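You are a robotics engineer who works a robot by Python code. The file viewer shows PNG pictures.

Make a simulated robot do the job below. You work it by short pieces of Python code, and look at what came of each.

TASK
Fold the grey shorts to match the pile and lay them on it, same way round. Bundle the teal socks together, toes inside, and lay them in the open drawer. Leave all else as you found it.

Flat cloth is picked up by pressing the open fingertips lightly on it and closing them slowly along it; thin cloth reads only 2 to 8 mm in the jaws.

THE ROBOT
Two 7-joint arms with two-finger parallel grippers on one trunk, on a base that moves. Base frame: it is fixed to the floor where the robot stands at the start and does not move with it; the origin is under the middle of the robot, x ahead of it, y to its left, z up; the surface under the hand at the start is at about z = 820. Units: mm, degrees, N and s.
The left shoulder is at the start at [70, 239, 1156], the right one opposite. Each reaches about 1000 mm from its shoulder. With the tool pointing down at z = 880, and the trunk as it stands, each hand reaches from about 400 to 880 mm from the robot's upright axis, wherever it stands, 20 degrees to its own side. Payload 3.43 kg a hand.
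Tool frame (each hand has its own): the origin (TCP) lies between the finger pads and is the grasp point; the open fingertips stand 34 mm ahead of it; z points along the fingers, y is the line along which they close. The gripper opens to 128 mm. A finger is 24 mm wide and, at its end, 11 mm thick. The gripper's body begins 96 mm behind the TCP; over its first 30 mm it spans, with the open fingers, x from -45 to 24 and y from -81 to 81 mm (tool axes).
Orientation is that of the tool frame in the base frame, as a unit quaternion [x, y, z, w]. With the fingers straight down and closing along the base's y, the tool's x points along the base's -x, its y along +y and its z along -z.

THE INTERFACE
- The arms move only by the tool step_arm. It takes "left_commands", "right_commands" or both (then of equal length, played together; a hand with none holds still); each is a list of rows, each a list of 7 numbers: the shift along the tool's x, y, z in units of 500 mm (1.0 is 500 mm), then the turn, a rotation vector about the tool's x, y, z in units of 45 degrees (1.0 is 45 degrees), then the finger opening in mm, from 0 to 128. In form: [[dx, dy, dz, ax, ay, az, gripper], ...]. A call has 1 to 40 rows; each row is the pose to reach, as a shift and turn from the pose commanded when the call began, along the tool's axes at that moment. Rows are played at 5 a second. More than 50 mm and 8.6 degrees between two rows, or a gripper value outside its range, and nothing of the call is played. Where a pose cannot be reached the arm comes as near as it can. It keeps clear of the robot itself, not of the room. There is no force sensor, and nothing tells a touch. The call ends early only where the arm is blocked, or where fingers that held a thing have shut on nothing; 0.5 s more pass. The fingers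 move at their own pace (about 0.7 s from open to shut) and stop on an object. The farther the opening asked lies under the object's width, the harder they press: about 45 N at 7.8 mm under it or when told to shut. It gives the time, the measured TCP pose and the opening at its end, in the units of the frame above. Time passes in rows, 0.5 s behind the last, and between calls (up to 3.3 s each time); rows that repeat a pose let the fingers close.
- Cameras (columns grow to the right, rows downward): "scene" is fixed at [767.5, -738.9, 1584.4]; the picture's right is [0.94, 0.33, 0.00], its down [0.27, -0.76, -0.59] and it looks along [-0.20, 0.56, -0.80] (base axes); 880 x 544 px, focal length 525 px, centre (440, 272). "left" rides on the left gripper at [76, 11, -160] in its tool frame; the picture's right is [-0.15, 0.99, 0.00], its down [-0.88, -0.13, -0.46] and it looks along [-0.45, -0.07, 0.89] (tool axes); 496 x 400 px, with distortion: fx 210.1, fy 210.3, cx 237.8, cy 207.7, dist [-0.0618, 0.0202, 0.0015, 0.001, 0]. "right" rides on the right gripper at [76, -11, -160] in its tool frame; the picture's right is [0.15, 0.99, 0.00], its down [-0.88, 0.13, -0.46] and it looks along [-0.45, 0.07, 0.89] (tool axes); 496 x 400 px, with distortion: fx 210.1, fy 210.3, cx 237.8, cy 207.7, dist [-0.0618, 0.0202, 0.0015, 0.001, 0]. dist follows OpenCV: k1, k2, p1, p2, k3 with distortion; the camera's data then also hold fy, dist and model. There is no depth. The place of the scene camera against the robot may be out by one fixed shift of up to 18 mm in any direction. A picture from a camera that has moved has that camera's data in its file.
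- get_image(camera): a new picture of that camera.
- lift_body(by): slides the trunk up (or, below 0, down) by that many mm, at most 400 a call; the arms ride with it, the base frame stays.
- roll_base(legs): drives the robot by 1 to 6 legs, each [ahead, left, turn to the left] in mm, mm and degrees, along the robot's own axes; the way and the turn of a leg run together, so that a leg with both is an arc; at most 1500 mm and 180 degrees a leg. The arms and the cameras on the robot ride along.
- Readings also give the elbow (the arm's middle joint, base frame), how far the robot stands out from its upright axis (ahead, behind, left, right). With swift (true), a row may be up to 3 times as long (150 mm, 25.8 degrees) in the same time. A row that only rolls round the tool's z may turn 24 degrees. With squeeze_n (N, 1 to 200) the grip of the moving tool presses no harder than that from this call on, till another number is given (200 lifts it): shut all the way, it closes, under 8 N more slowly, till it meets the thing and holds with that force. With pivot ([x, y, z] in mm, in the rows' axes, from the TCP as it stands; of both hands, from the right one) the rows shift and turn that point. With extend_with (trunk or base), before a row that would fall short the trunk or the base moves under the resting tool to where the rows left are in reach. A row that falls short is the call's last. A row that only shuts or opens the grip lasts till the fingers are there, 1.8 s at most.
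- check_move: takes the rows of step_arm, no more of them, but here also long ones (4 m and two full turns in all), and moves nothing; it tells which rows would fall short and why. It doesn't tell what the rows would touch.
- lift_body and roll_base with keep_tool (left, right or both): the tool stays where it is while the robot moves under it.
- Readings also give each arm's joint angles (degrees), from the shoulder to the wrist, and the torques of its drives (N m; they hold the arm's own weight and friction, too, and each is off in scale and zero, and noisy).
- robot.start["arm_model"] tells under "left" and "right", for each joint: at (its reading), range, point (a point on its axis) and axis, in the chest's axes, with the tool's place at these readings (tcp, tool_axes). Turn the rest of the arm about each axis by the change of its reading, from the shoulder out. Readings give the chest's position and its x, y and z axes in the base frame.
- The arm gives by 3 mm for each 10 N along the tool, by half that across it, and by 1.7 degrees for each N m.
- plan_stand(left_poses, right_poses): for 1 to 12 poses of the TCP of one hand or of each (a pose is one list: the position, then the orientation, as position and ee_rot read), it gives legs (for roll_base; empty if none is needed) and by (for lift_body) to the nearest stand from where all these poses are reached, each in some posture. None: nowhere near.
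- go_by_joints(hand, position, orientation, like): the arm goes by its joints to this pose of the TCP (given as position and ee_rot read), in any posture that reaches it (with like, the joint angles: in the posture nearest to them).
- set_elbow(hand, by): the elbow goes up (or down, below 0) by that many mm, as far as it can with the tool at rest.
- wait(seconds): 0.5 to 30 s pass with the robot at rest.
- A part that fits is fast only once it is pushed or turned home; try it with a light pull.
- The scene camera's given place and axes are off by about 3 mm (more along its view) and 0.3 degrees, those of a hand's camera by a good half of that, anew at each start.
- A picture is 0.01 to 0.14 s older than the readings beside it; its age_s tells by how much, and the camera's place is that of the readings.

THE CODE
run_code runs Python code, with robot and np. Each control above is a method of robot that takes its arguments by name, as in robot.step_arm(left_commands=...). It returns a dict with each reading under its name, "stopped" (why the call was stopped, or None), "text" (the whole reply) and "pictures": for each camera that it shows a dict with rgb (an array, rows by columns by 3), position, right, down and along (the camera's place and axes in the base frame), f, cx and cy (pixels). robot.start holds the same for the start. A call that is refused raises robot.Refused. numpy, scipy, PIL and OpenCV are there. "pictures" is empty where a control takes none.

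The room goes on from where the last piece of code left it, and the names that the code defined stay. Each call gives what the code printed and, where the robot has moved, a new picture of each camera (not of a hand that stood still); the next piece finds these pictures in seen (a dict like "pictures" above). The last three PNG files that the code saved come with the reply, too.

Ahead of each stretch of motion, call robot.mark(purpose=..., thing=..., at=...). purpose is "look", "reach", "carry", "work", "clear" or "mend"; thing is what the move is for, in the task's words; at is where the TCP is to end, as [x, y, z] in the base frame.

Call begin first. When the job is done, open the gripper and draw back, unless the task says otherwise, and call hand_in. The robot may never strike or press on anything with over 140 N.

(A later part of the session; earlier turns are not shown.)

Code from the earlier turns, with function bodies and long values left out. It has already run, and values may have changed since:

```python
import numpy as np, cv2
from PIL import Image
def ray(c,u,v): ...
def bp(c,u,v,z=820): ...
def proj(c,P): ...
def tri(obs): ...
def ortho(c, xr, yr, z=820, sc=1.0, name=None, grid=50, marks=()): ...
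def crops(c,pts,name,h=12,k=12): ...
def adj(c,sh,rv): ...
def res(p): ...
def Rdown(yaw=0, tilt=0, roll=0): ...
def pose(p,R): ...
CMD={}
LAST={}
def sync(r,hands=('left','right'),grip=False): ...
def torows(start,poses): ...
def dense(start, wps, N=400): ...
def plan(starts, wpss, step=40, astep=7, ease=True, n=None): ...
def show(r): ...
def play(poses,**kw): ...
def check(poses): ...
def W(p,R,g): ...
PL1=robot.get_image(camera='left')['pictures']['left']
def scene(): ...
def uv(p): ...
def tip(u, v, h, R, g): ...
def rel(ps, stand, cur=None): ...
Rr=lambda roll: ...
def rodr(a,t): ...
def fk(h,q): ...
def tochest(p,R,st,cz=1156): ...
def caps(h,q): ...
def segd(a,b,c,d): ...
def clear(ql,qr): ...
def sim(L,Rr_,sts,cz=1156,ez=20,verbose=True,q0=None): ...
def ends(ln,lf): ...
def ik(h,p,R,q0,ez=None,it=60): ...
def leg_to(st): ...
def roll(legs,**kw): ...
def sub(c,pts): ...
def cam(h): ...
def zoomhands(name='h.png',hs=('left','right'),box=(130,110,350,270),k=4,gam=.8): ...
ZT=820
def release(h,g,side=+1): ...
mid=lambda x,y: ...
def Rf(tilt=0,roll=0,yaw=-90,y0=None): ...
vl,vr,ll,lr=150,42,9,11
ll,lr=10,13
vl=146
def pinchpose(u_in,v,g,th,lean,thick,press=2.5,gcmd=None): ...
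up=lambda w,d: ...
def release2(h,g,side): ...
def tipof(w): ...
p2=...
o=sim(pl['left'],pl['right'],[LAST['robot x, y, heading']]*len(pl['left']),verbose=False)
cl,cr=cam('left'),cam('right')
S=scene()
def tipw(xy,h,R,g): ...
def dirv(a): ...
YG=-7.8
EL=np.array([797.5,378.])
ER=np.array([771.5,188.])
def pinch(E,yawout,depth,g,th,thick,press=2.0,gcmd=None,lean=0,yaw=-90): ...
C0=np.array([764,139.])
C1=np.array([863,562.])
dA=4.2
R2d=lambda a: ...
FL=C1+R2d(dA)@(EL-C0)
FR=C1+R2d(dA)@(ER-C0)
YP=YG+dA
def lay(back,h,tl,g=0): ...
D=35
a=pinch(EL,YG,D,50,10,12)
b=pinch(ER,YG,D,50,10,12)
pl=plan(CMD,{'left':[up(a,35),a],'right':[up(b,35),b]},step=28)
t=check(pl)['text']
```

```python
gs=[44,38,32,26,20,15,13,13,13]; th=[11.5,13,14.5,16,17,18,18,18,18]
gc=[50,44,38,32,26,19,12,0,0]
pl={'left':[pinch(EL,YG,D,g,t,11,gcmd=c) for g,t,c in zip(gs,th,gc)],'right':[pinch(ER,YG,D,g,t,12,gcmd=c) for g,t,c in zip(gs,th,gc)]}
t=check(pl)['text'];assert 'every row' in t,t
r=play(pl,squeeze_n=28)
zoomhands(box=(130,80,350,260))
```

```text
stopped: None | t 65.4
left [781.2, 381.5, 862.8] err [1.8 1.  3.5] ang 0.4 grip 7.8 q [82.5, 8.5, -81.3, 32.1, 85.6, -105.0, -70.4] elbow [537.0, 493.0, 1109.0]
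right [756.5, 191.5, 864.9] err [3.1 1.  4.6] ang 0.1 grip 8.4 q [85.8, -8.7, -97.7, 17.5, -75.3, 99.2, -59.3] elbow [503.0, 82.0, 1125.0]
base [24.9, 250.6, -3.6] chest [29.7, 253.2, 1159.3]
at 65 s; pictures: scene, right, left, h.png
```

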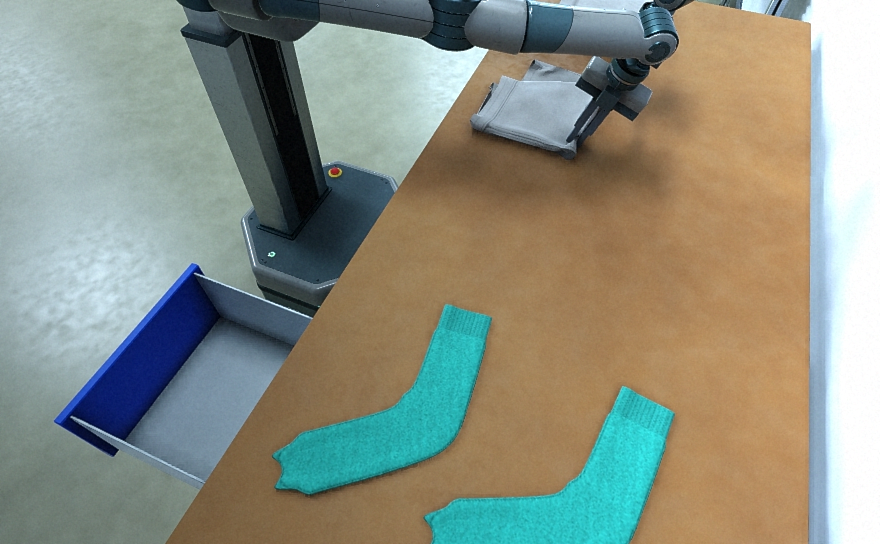

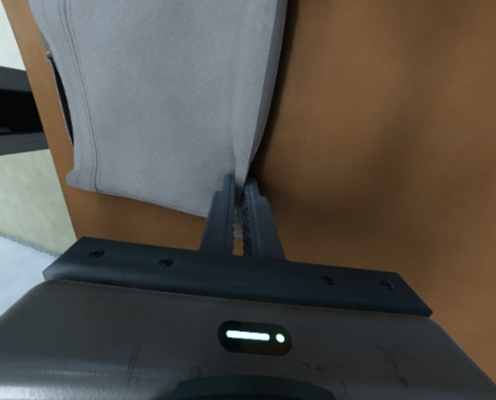

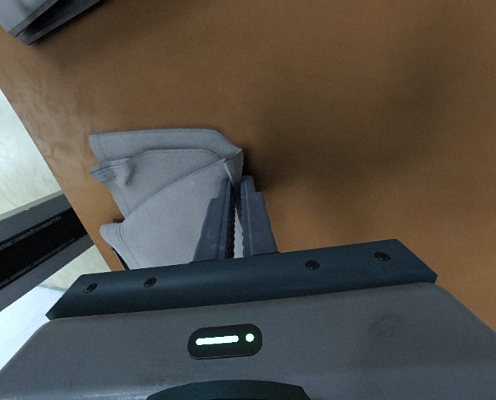

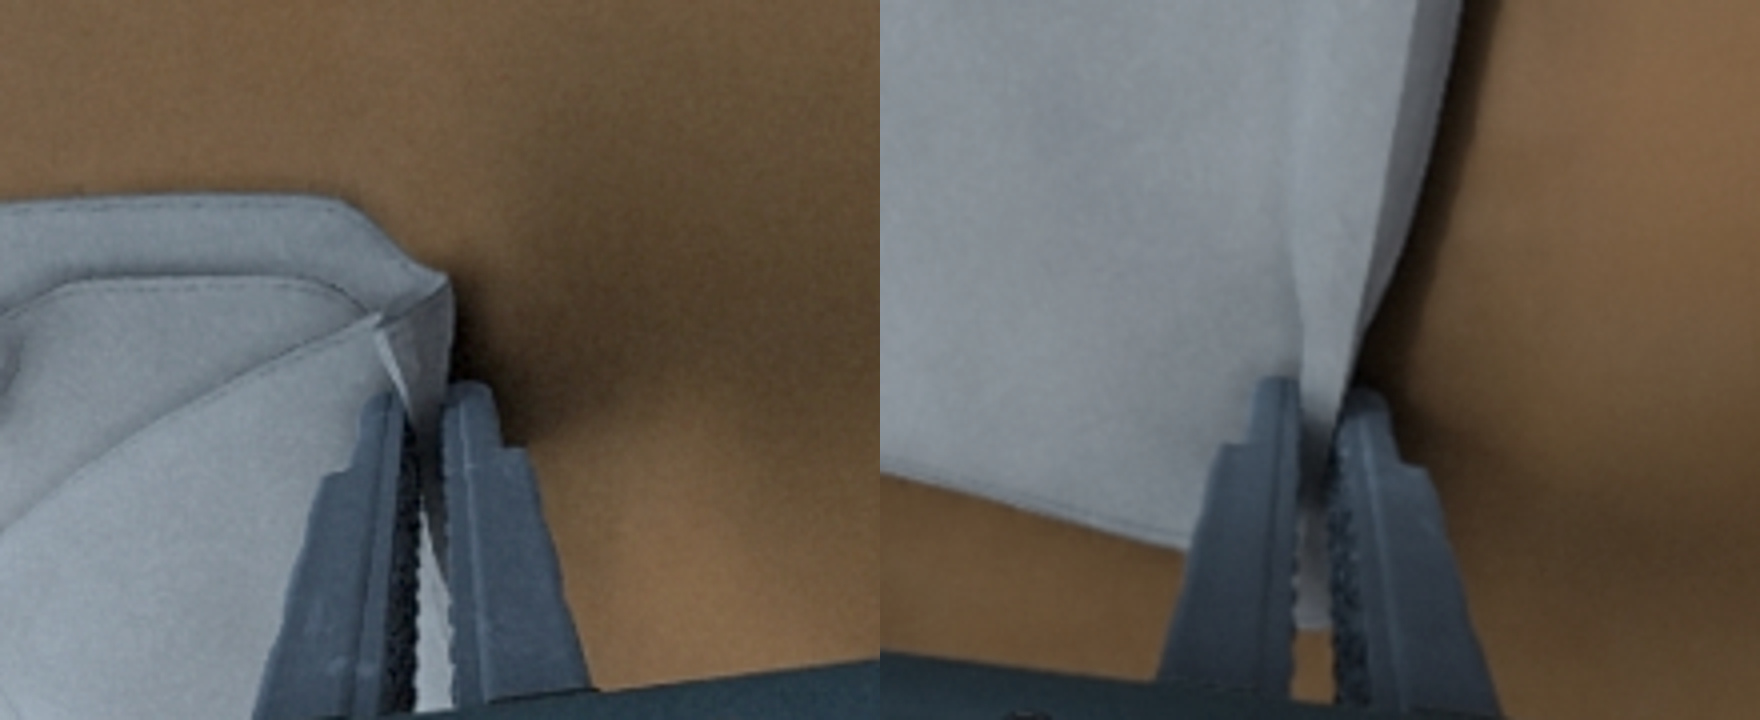

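```python
def hold(back,h,tl): return [tipw(E-dirv(YG)*back,h,Rf(tl,0,-90,YG),0) for E in(EL,ER)]
P=[hold(33,35,-15),hold(65,90,-9),hold(115,150,-4)]
pl=plan(CMD,{'left':[p[0] for p in P],'right':[p[1] for p in P]},step=28)
t=check(pl)['text'];assert 'every row' in t,t
robot.mark(purpose='carry',thing='grey shorts',at=[float(x) for x in lay(25,42,-30)[0][0]])
r=play(pl)
zoomhands(box=(60,0,400,280),k=3)
S=scene();Image.fromarray(S['rgb'][0:200,430:750]).resize((1600,1000),Image.BICUBIC).save('sc.png')
```

```text
stopped: None | t 67.7
left [687.1, 394.9, 1002.7] err [ 1.2  1.6 -1.2] ang 0.2 grip 6.7 q [93.7, 31.8, -83.1, 87.5, 96.0, -101.3, -37.6] elbow [502.0, 663.0, 1188.0]
right [661.1, 203.7, 1002.9] err [ 1.2  0.4 -1. ] ang 0.2 grip 7.0 q [100.9, 14.0, -94.5, 81.6, -75.9, 90.8, -18.5] elbow [492.0, -87.0, 1237.0]
base [24.9, 250.6, -3.6] chest [31.9, 253.6, 1158.9]
at 68 s; pictures: scene, right, left, sc.png
```

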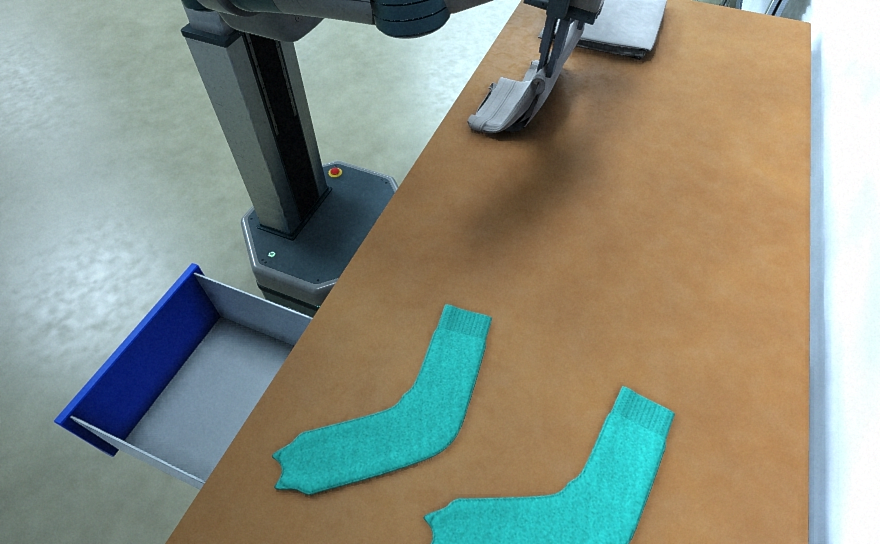

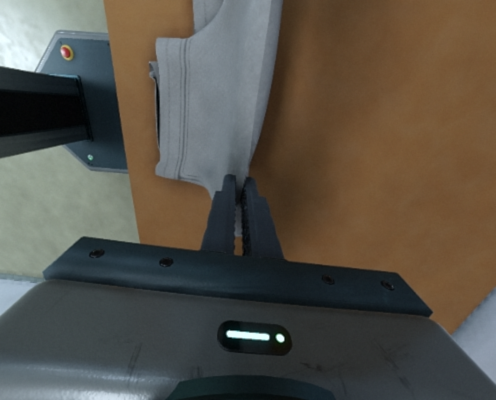

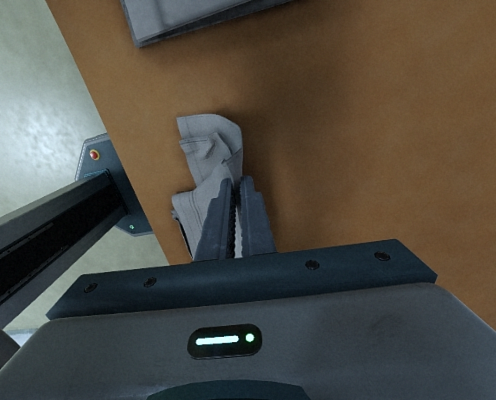

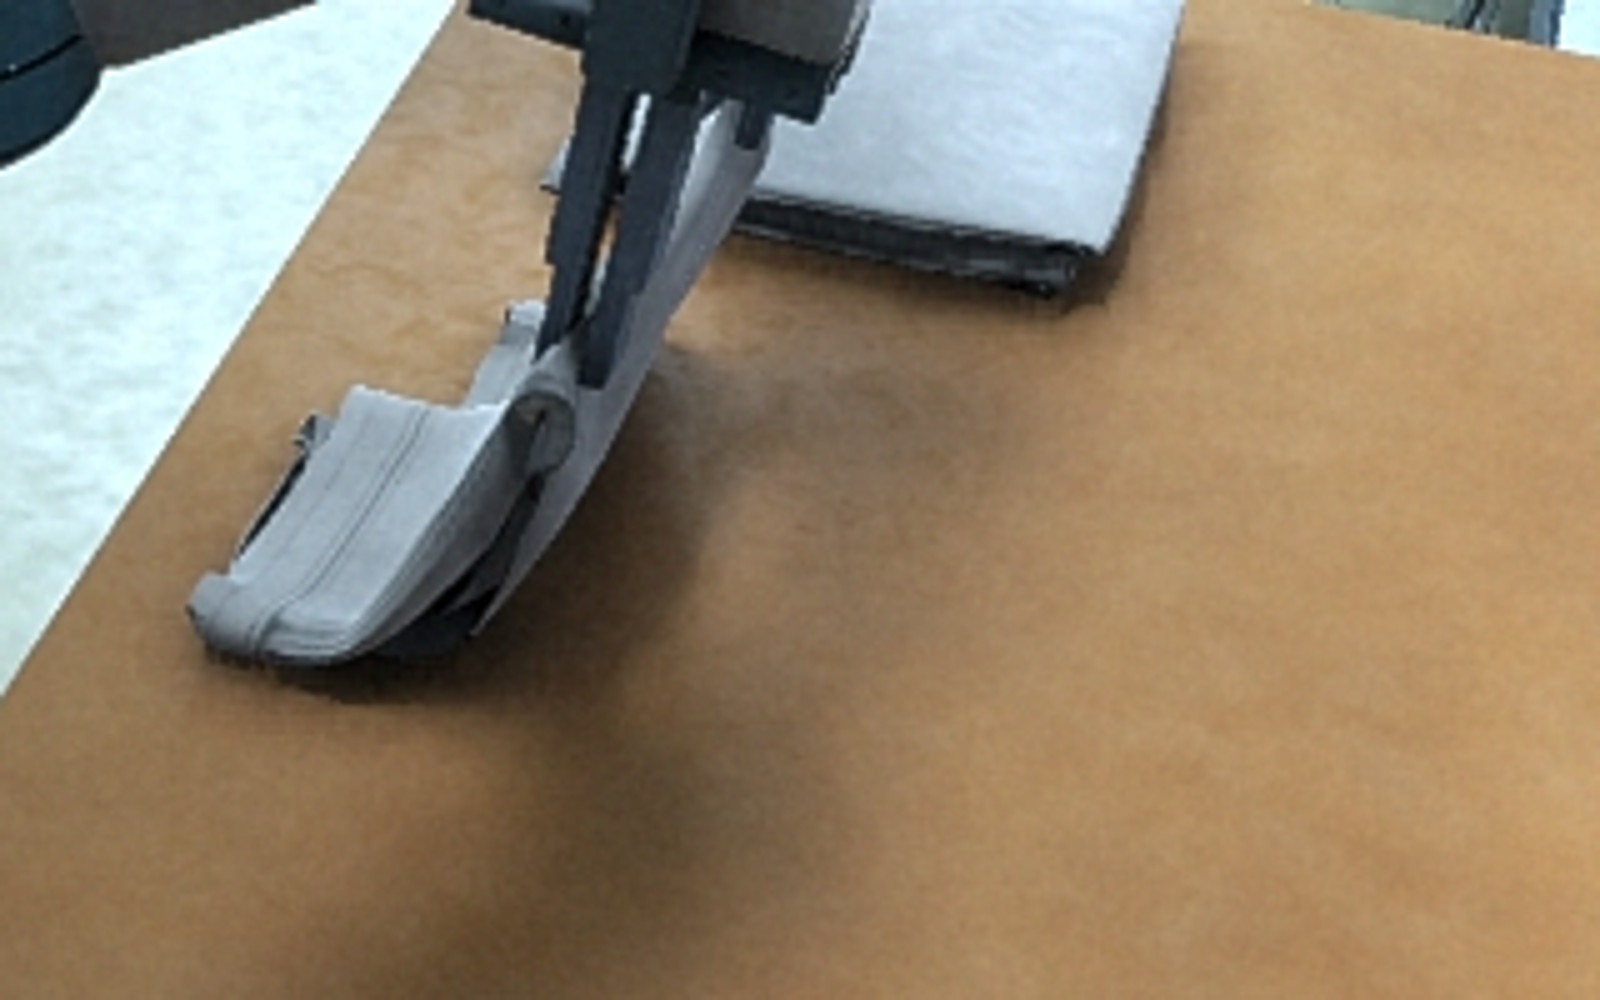

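```python
ST5=(205,640,YP)
end=rel(lay(305,310,0),ST5)
P=[hold(200,240,-1),hold(290,295,0),end]
pl=plan(CMD,{'left':[p[0] for p in P],'right':[p[1] for p in P]},step=34)
Q=[lay(275,270,0),lay(210,205,-8),lay(110,115,-20),lay(22,42,-30),lay(-10,70,-24,30)]
t=check({'left':pl['left']+rel([q[0] for q in Q],ST5),'right':pl['right']+rel([q[1] for q in Q],ST5)})['text'];print(t,end[0][0],end[1][0],leg_to(ST5));assert 'every row' in t,t
r=play(pl)
if not r['stopped'] and min(r['left_gripper_width'],r['right_gripper_width'])>4:
    r=roll([leg_to(ST5)])
zoomhands(box=(60,0,400,280),k=3)
S=scene();Image.fromarray(S['rgb'][0:200,430:750]).resize((1600,1000),Image.BICUBIC).save('sc.png')
```

```text
every row is in reach [ 394.41  432.56 1164.  ] [ 382.39  241.17 1164.  ] [155.2939854852171, 399.94018061719834, 4.440892098500626e-16]
stopped: None | t 71.1
left [395.0, 434.5, 1162.8] err [ 0.6  1.9 -1.2] ang 0.2 grip 6.5 q [121.8, 47.2, -78.9, 133.0, 129.4, -98.8, 1.0] elbow [392.0, 764.0, 1329.0]
right [383.1, 242.2, 1162.9] err [ 0.7  1.  -1.1] ang 0.2 grip 7.0 q [120.8, 15.0, -79.2, 119.6, -55.1, 90.5, 18.0] elbow [435.0, -91.0, 1379.0]
base [24.9, 250.6, -3.6] chest [29.8, 254.2, 1157.0]
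stopped: None | t 74.3
left [575.5, 822.1, 1163.3] err [0. 0. 0.] ang 0.0 grip 6.5 q [121.9, 47.0, -78.9, 132.9, 129.5, -98.9, 1.1] elbow [572.0, 1151.0, 1329.0]
right [563.9, 630.7, 1162.7] err [0. 0. 0.] ang 0.0 grip 7.0 q [120.8, 14.9, -79.3, 119.5, -55.1, 90.6, 18.0] elbow [615.0, 296.0, 1379.0]
base [205.9, 642.0, -3.5] chest [210.3, 642.6, 1157.0]
at 75 s; pictures: scene, right, left, sc.png
```

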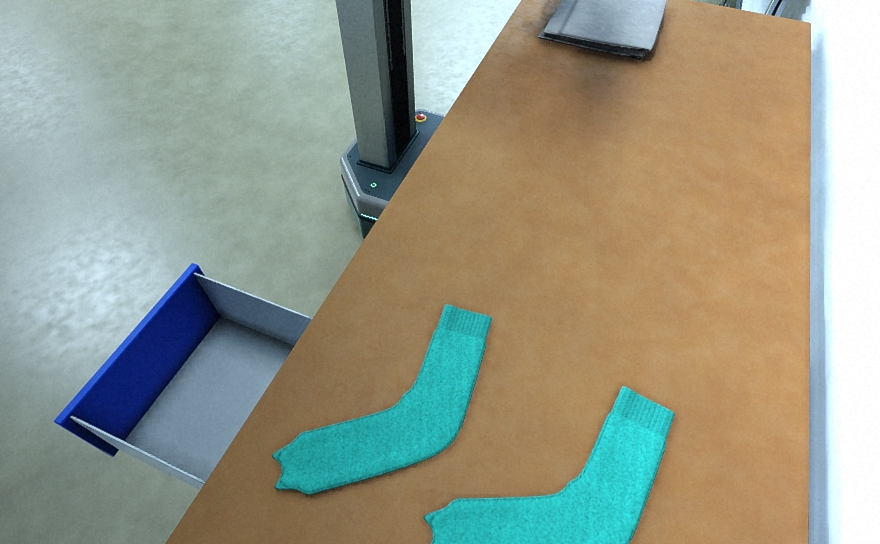

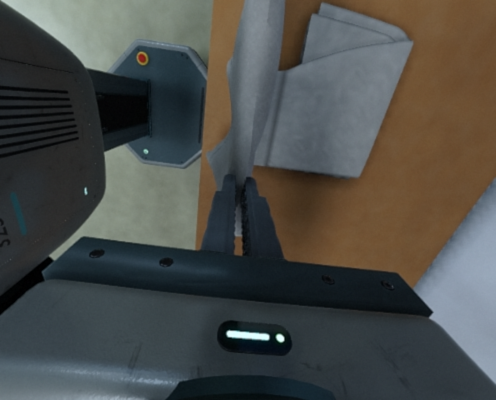

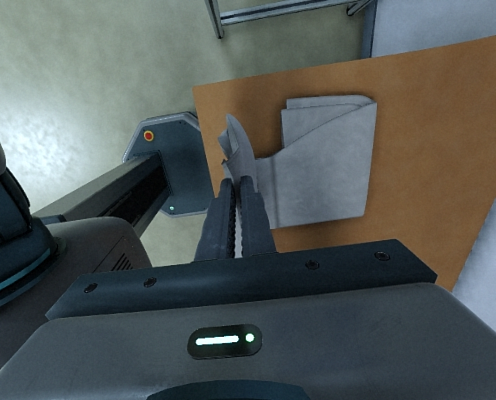

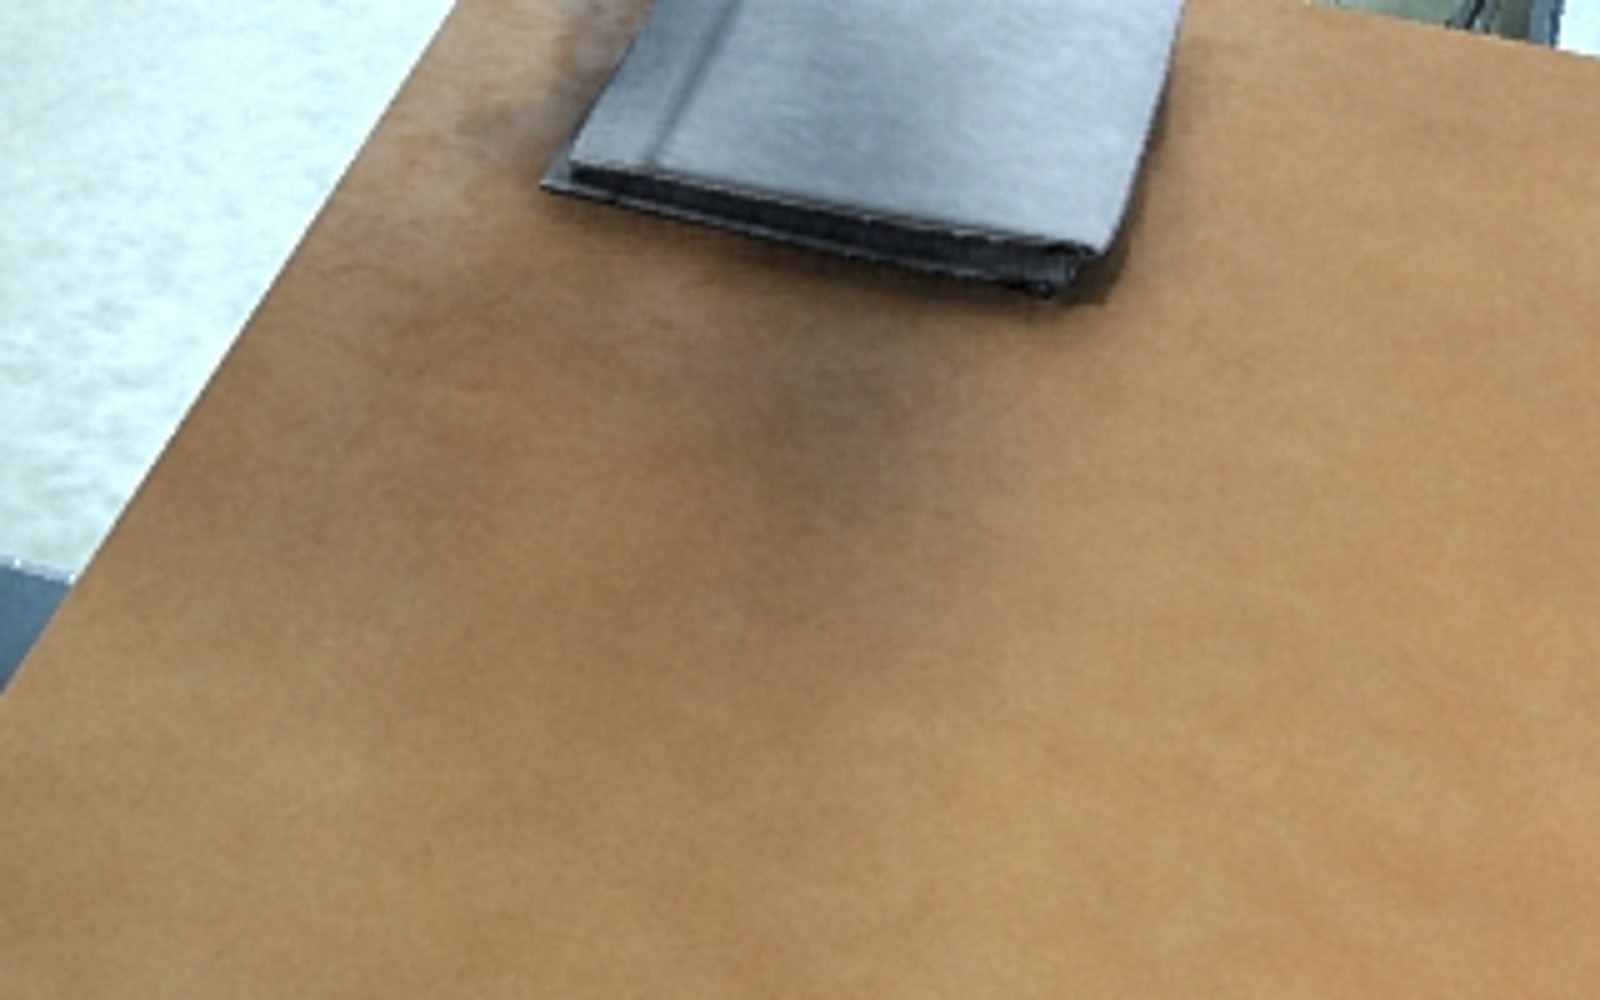

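```python
cl,cr=cam('left'),cam('right');H1={'left':cl,'right':cr}
print('fold outer',tri([(cl,376,102),(cr,413.5,42),(PL1,299.7,188.5)]))
print('fold spine',tri([(cl,363.5,216),(cr,360,178),(PL1,183.5,195)]))
print('hem outer',tri([(cl,281,109.5),(cr,311,15),(PL1,326.5,98.5)]),tri([(cl,286.5,99),(cr,321,3),(PL1,334,105)]))
print('rack foot',bp(cl,221,38,0),bp(cl,349,14,0),'panel',[bp(PL1,385,222,z) for z in (0,600,900,1000)],[bp(PL1,494,56,z) for z in (0,600,900,1000)])
a=ortho(cl,(480,920),(520,940),z=843,sc=2);b=ortho(cr,(480,920),(520,940),z=843,sc=2)
Image.fromarray(np.hstack([a,b])).save('o2.png')
zoomhands(box=(160,0,320,200),k=5)
Image.fromarray(cl['rgb']).resize((1488,1200),Image.BICUBIC).save('l.png')
```

```text
fold outer (array([874.67, 839.29, 848.77]), [np.float64(2.5029825002276906), np.float64(1.8582451331020593), np.float64(2.1929868529084926)])
fold spine (array([857.66, 570.27, 853.48]), [np.float64(0.9042962882959539), np.float64(1.500812349003213), np.float64(1.102000529234373)])
hem outer (array([678.11, 863.23, 841.34]), [np.float64(1.275209985905), np.float64(2.5709043835848147), np.float64(2.5198233809886377)]) (array([692.42, 881.26, 838.13]), [np.float64(0.9073696480045821), np.float64(1.5419719230971114), np.float64(1.7759960654367963)])
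rack foot [ 571.87 1213.29    0.  ] [1217.65 1179.24    0.  ] panel [array([2242.36, 2079.73,    0.  ]), array([1395.77, 1397.48,  600.  ]), array([ 972.48, 1056.35,  900.  ]), array([ 831.38,  942.64, 1000.  ])] [array([ 881.82, 2054.07,    0.  ]), array([ 711.27, 1384.57,  600.  ]), array([ 626.  , 1049.82,  900.  ]), array([ 597.58,  938.23, 1000.  ])]
at 76 s; pictures: o2.png, h.png, l.png
```

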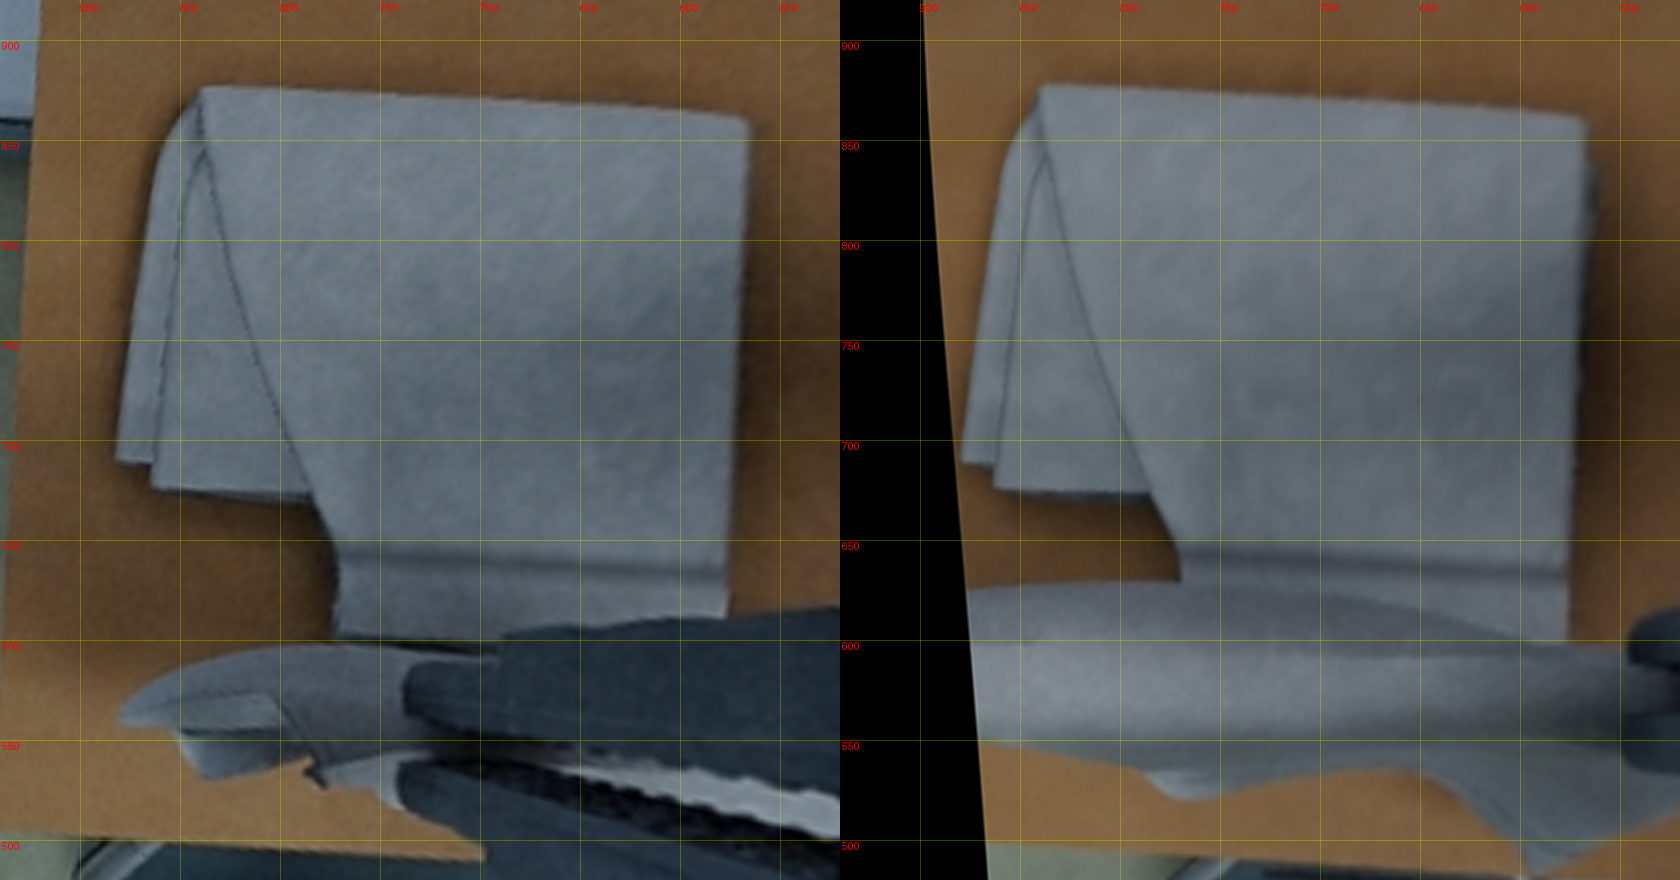

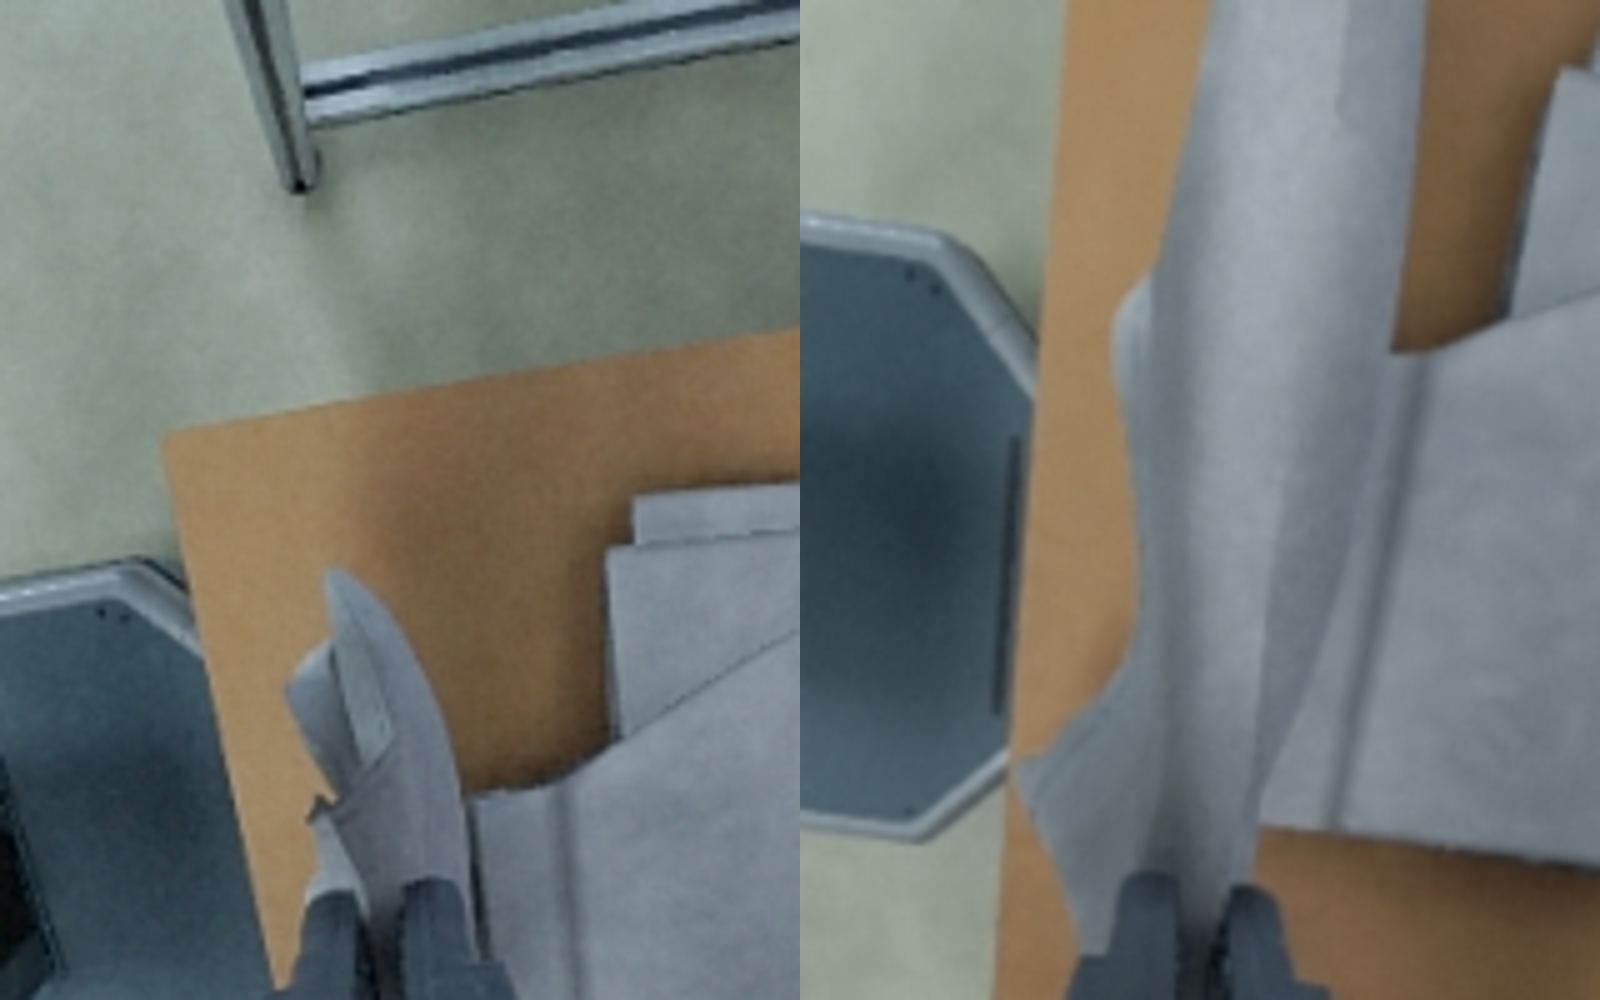

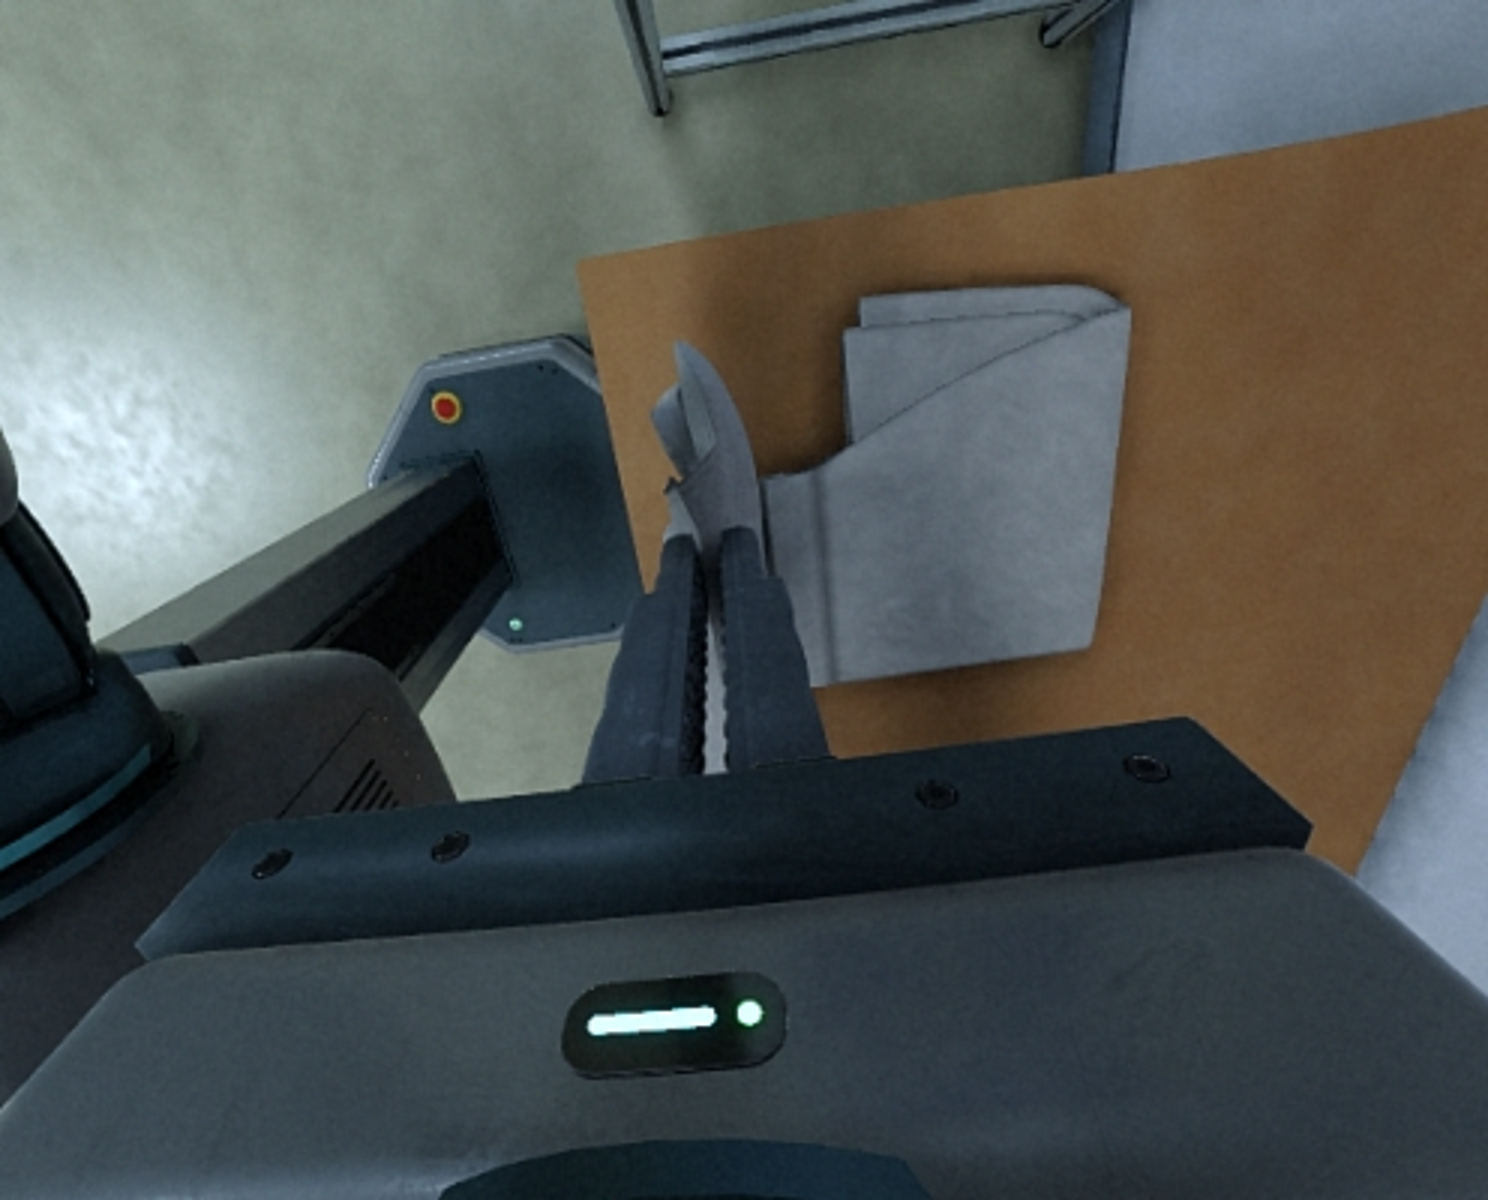

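```python
C1=np.array([861,564.]);FL=C1+R2d(dA)@(EL-C0);FR=C1+R2d(dA)@(ER-C0)
Q=[lay(276,262,0),lay(218,204,-7),lay(120,122,-18),lay(58,70,-27),lay(32,46,-30)]
pl=plan(CMD,{'left':[q[0] for q in Q],'right':[q[1] for q in Q]},step=26,astep=6)
t=check(pl)['text'];print(len(pl['left']));assert 'every row' in t,t
r=play(pl)
cl,cr=cam('left'),cam('right')
a=ortho(cl,(540,920),(520,940),z=855,sc=2);b=ortho(cr,(540,920),(520,940),z=855,sc=2)
Image.fromarray(np.hstack([a,b])).save('o2.png')
S=scene();Image.fromarray(S['rgb'][0:100,510:710]).resize((1600,800),Image.BICUBIC).save('sc.png')
```

```text
17
stopped: None | t 79.8
left [860.4, 804.4, 896.2] err [-1.5 -1.4  0.8] ang 0.2 grip 6.5 q [87.8, 24.0, -94.9, 62.4, 109.6, -107.3, -49.9] elbow [702.0, 996.0, 1139.0]
right [848.7, 613.8, 896.3] err [-1.2 -0.6  0.9] ang 0.4 grip 7.0 q [87.4, -0.3, -95.3, 44.9, -66.2, 105.1, -42.8] elbow [690.0, 406.0, 1136.0]
base [205.8, 642.0, -3.5] chest [211.1, 641.4, 1157.4]
at 80 s; pictures: scene, right, left, o2.png, sc.png
```

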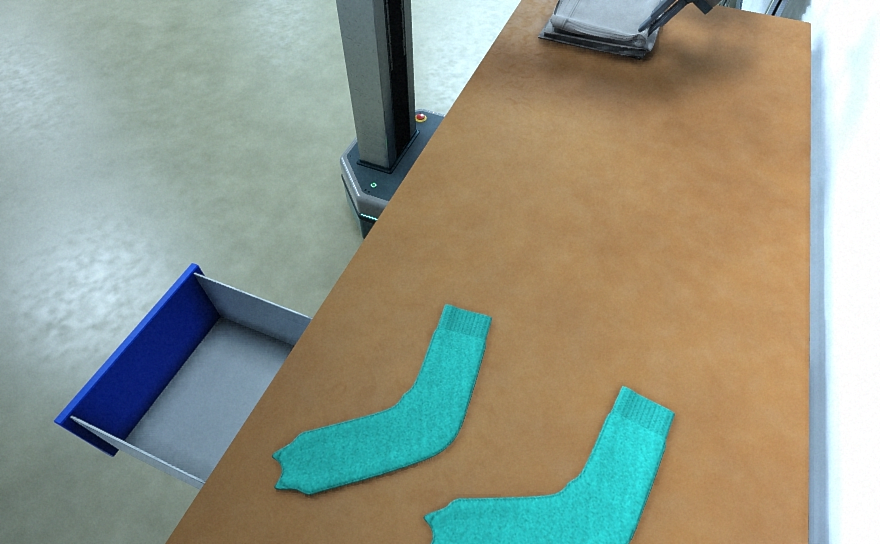

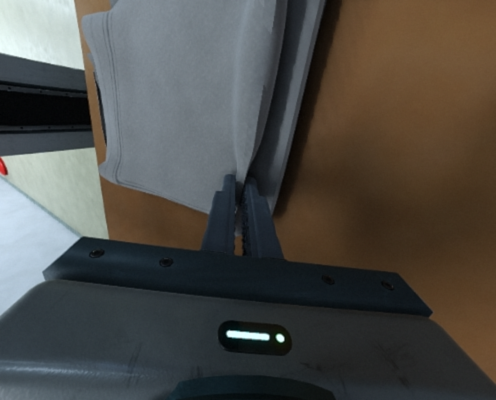

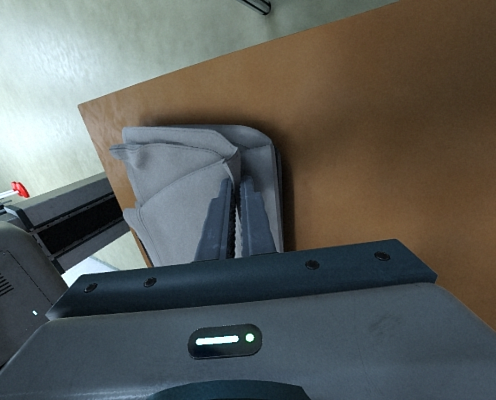

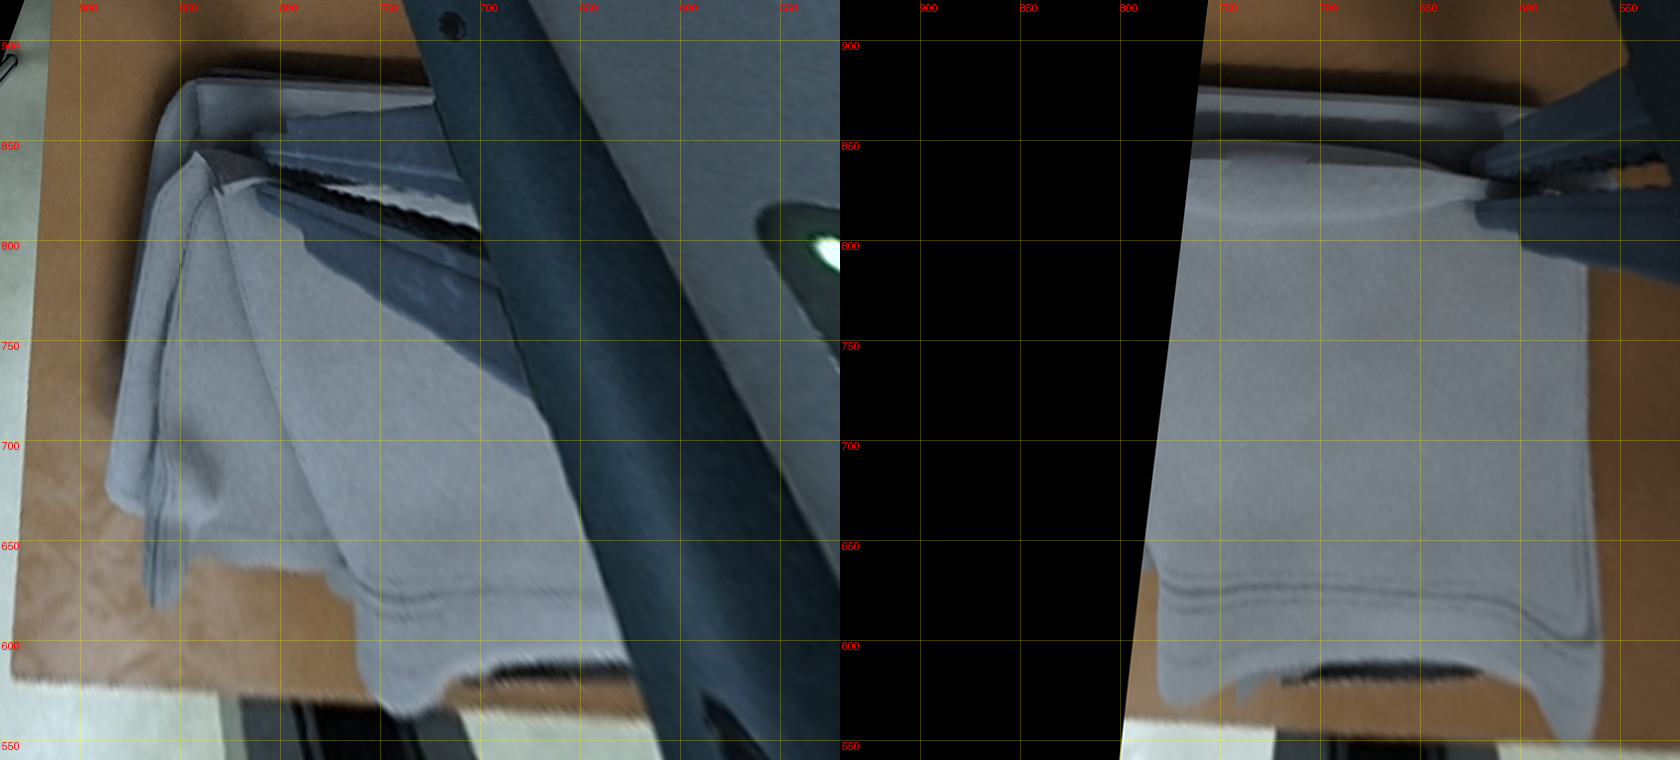

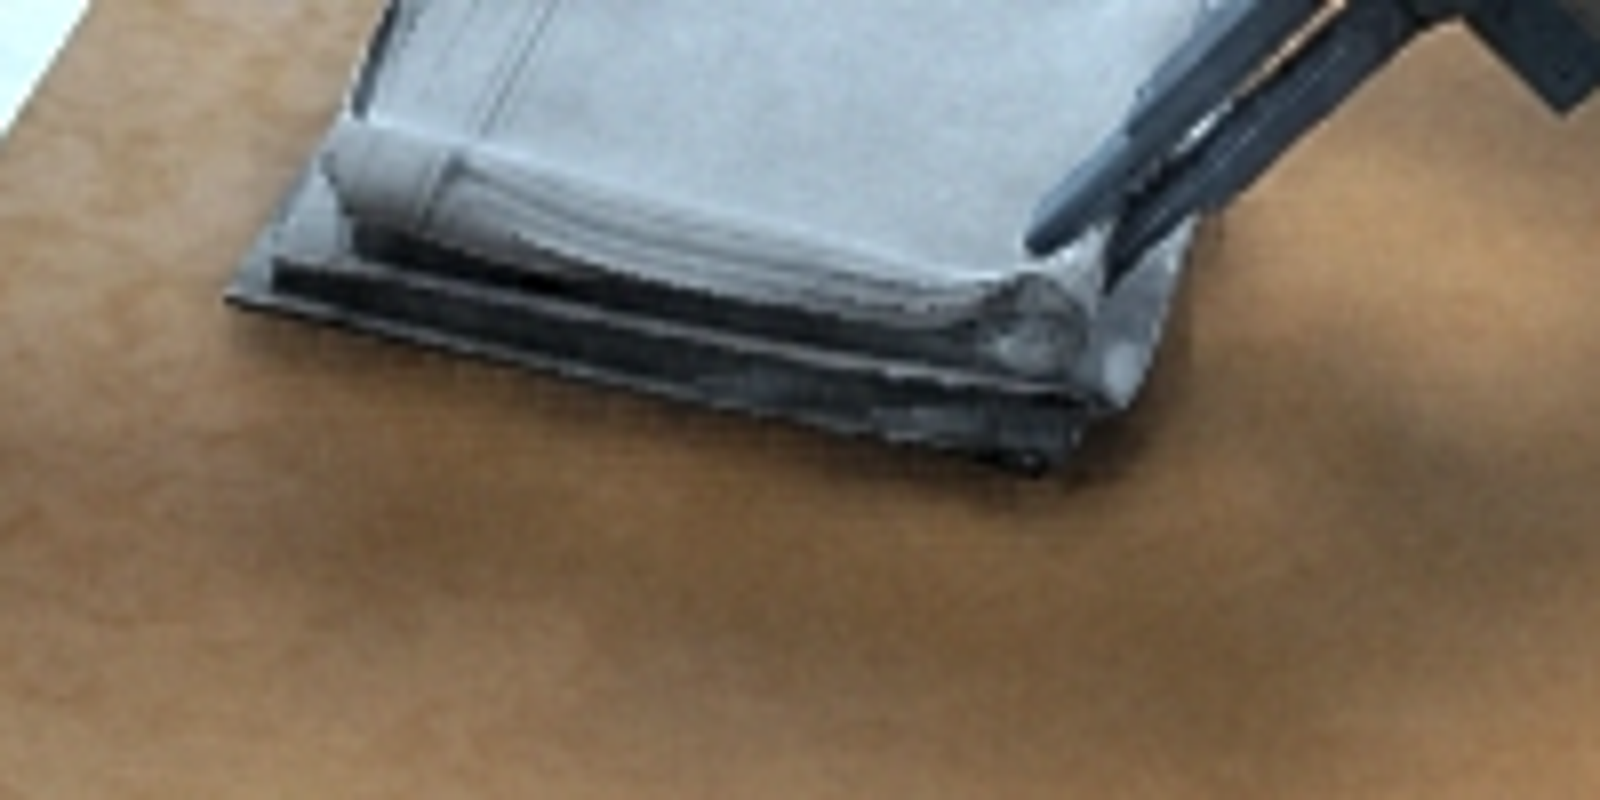

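```python
def opn(h,g):
    p,R,_=CMD[h]; return W(p-R.apply([0,1,0])*(g-7)/2,R,g)
print(CMD['left'][1].apply([0,1,0]))
pl={h:[opn(h,17),opn(h,28)] for h in('left','right')}
Q=[lay(10,53,-24,28),lay(-18,66,-19,28),lay(-22,115,-10,36),lay(30,185,0,46)]
p2=plan({h:pl[h][-1] for h in pl},{'left':[q[0] for q in Q],'right':[q[1] for q in Q]},step=30,astep=6)
pl={h:pl[h]+p2[h] for h in pl}
t=check(pl)['text'];print(len(pl['left']));assert 'every row' in t,t
robot.mark(purpose='clear',thing='grey shorts',at=[float(x) for x in pl['left'][-1][0]])
r=play(pl)
cl,cr=cam('left'),cam('right');H2={'left':cl,'right':cr}
pilepts=[(595,576),(604,770),(678,863),(692,881),(877,839),(861,567)]
a=ortho(cl,(540,920),(520,940),z=860,sc=2,marks=pilepts);b=ortho(cr,(540,920),(520,940),z=860,sc=2,marks=pilepts)
Image.fromarray(np.hstack([a,b])).save('o2.png')
S=scene();Image.fromarray(S['rgb'][0:100,510:710]).resize((1600,800),Image.BICUBIC).save('sc.png')
zoomhands(box=(40,0,320,240),k=3)
```

```text
[ 0.86 -0.05 -0.5 ]
11
stopped: None | t 82.8
left [846.6, 805.4, 1038.8] err [-0.4 -1.3 -0.2] ang 0.2 grip 46.4 q [103.4, 37.0, -91.6, 95.3, 101.0, -95.4, -31.6] elbow [656.0, 1085.0, 1240.0]
right [834.5, 613.9, 1038.9] err [-0.5 -1.4 -0.1] ang 0.2 grip 46.9 q [104.9, 12.1, -94.1, 83.2, -75.5, 90.6, -19.2] elbow [669.0, 315.0, 1265.0]
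base [205.9, 641.9, -3.5] chest [211.5, 641.5, 1157.2]
at 83 s; pictures: scene, right, left, o2.png, sc.png, h.png
```

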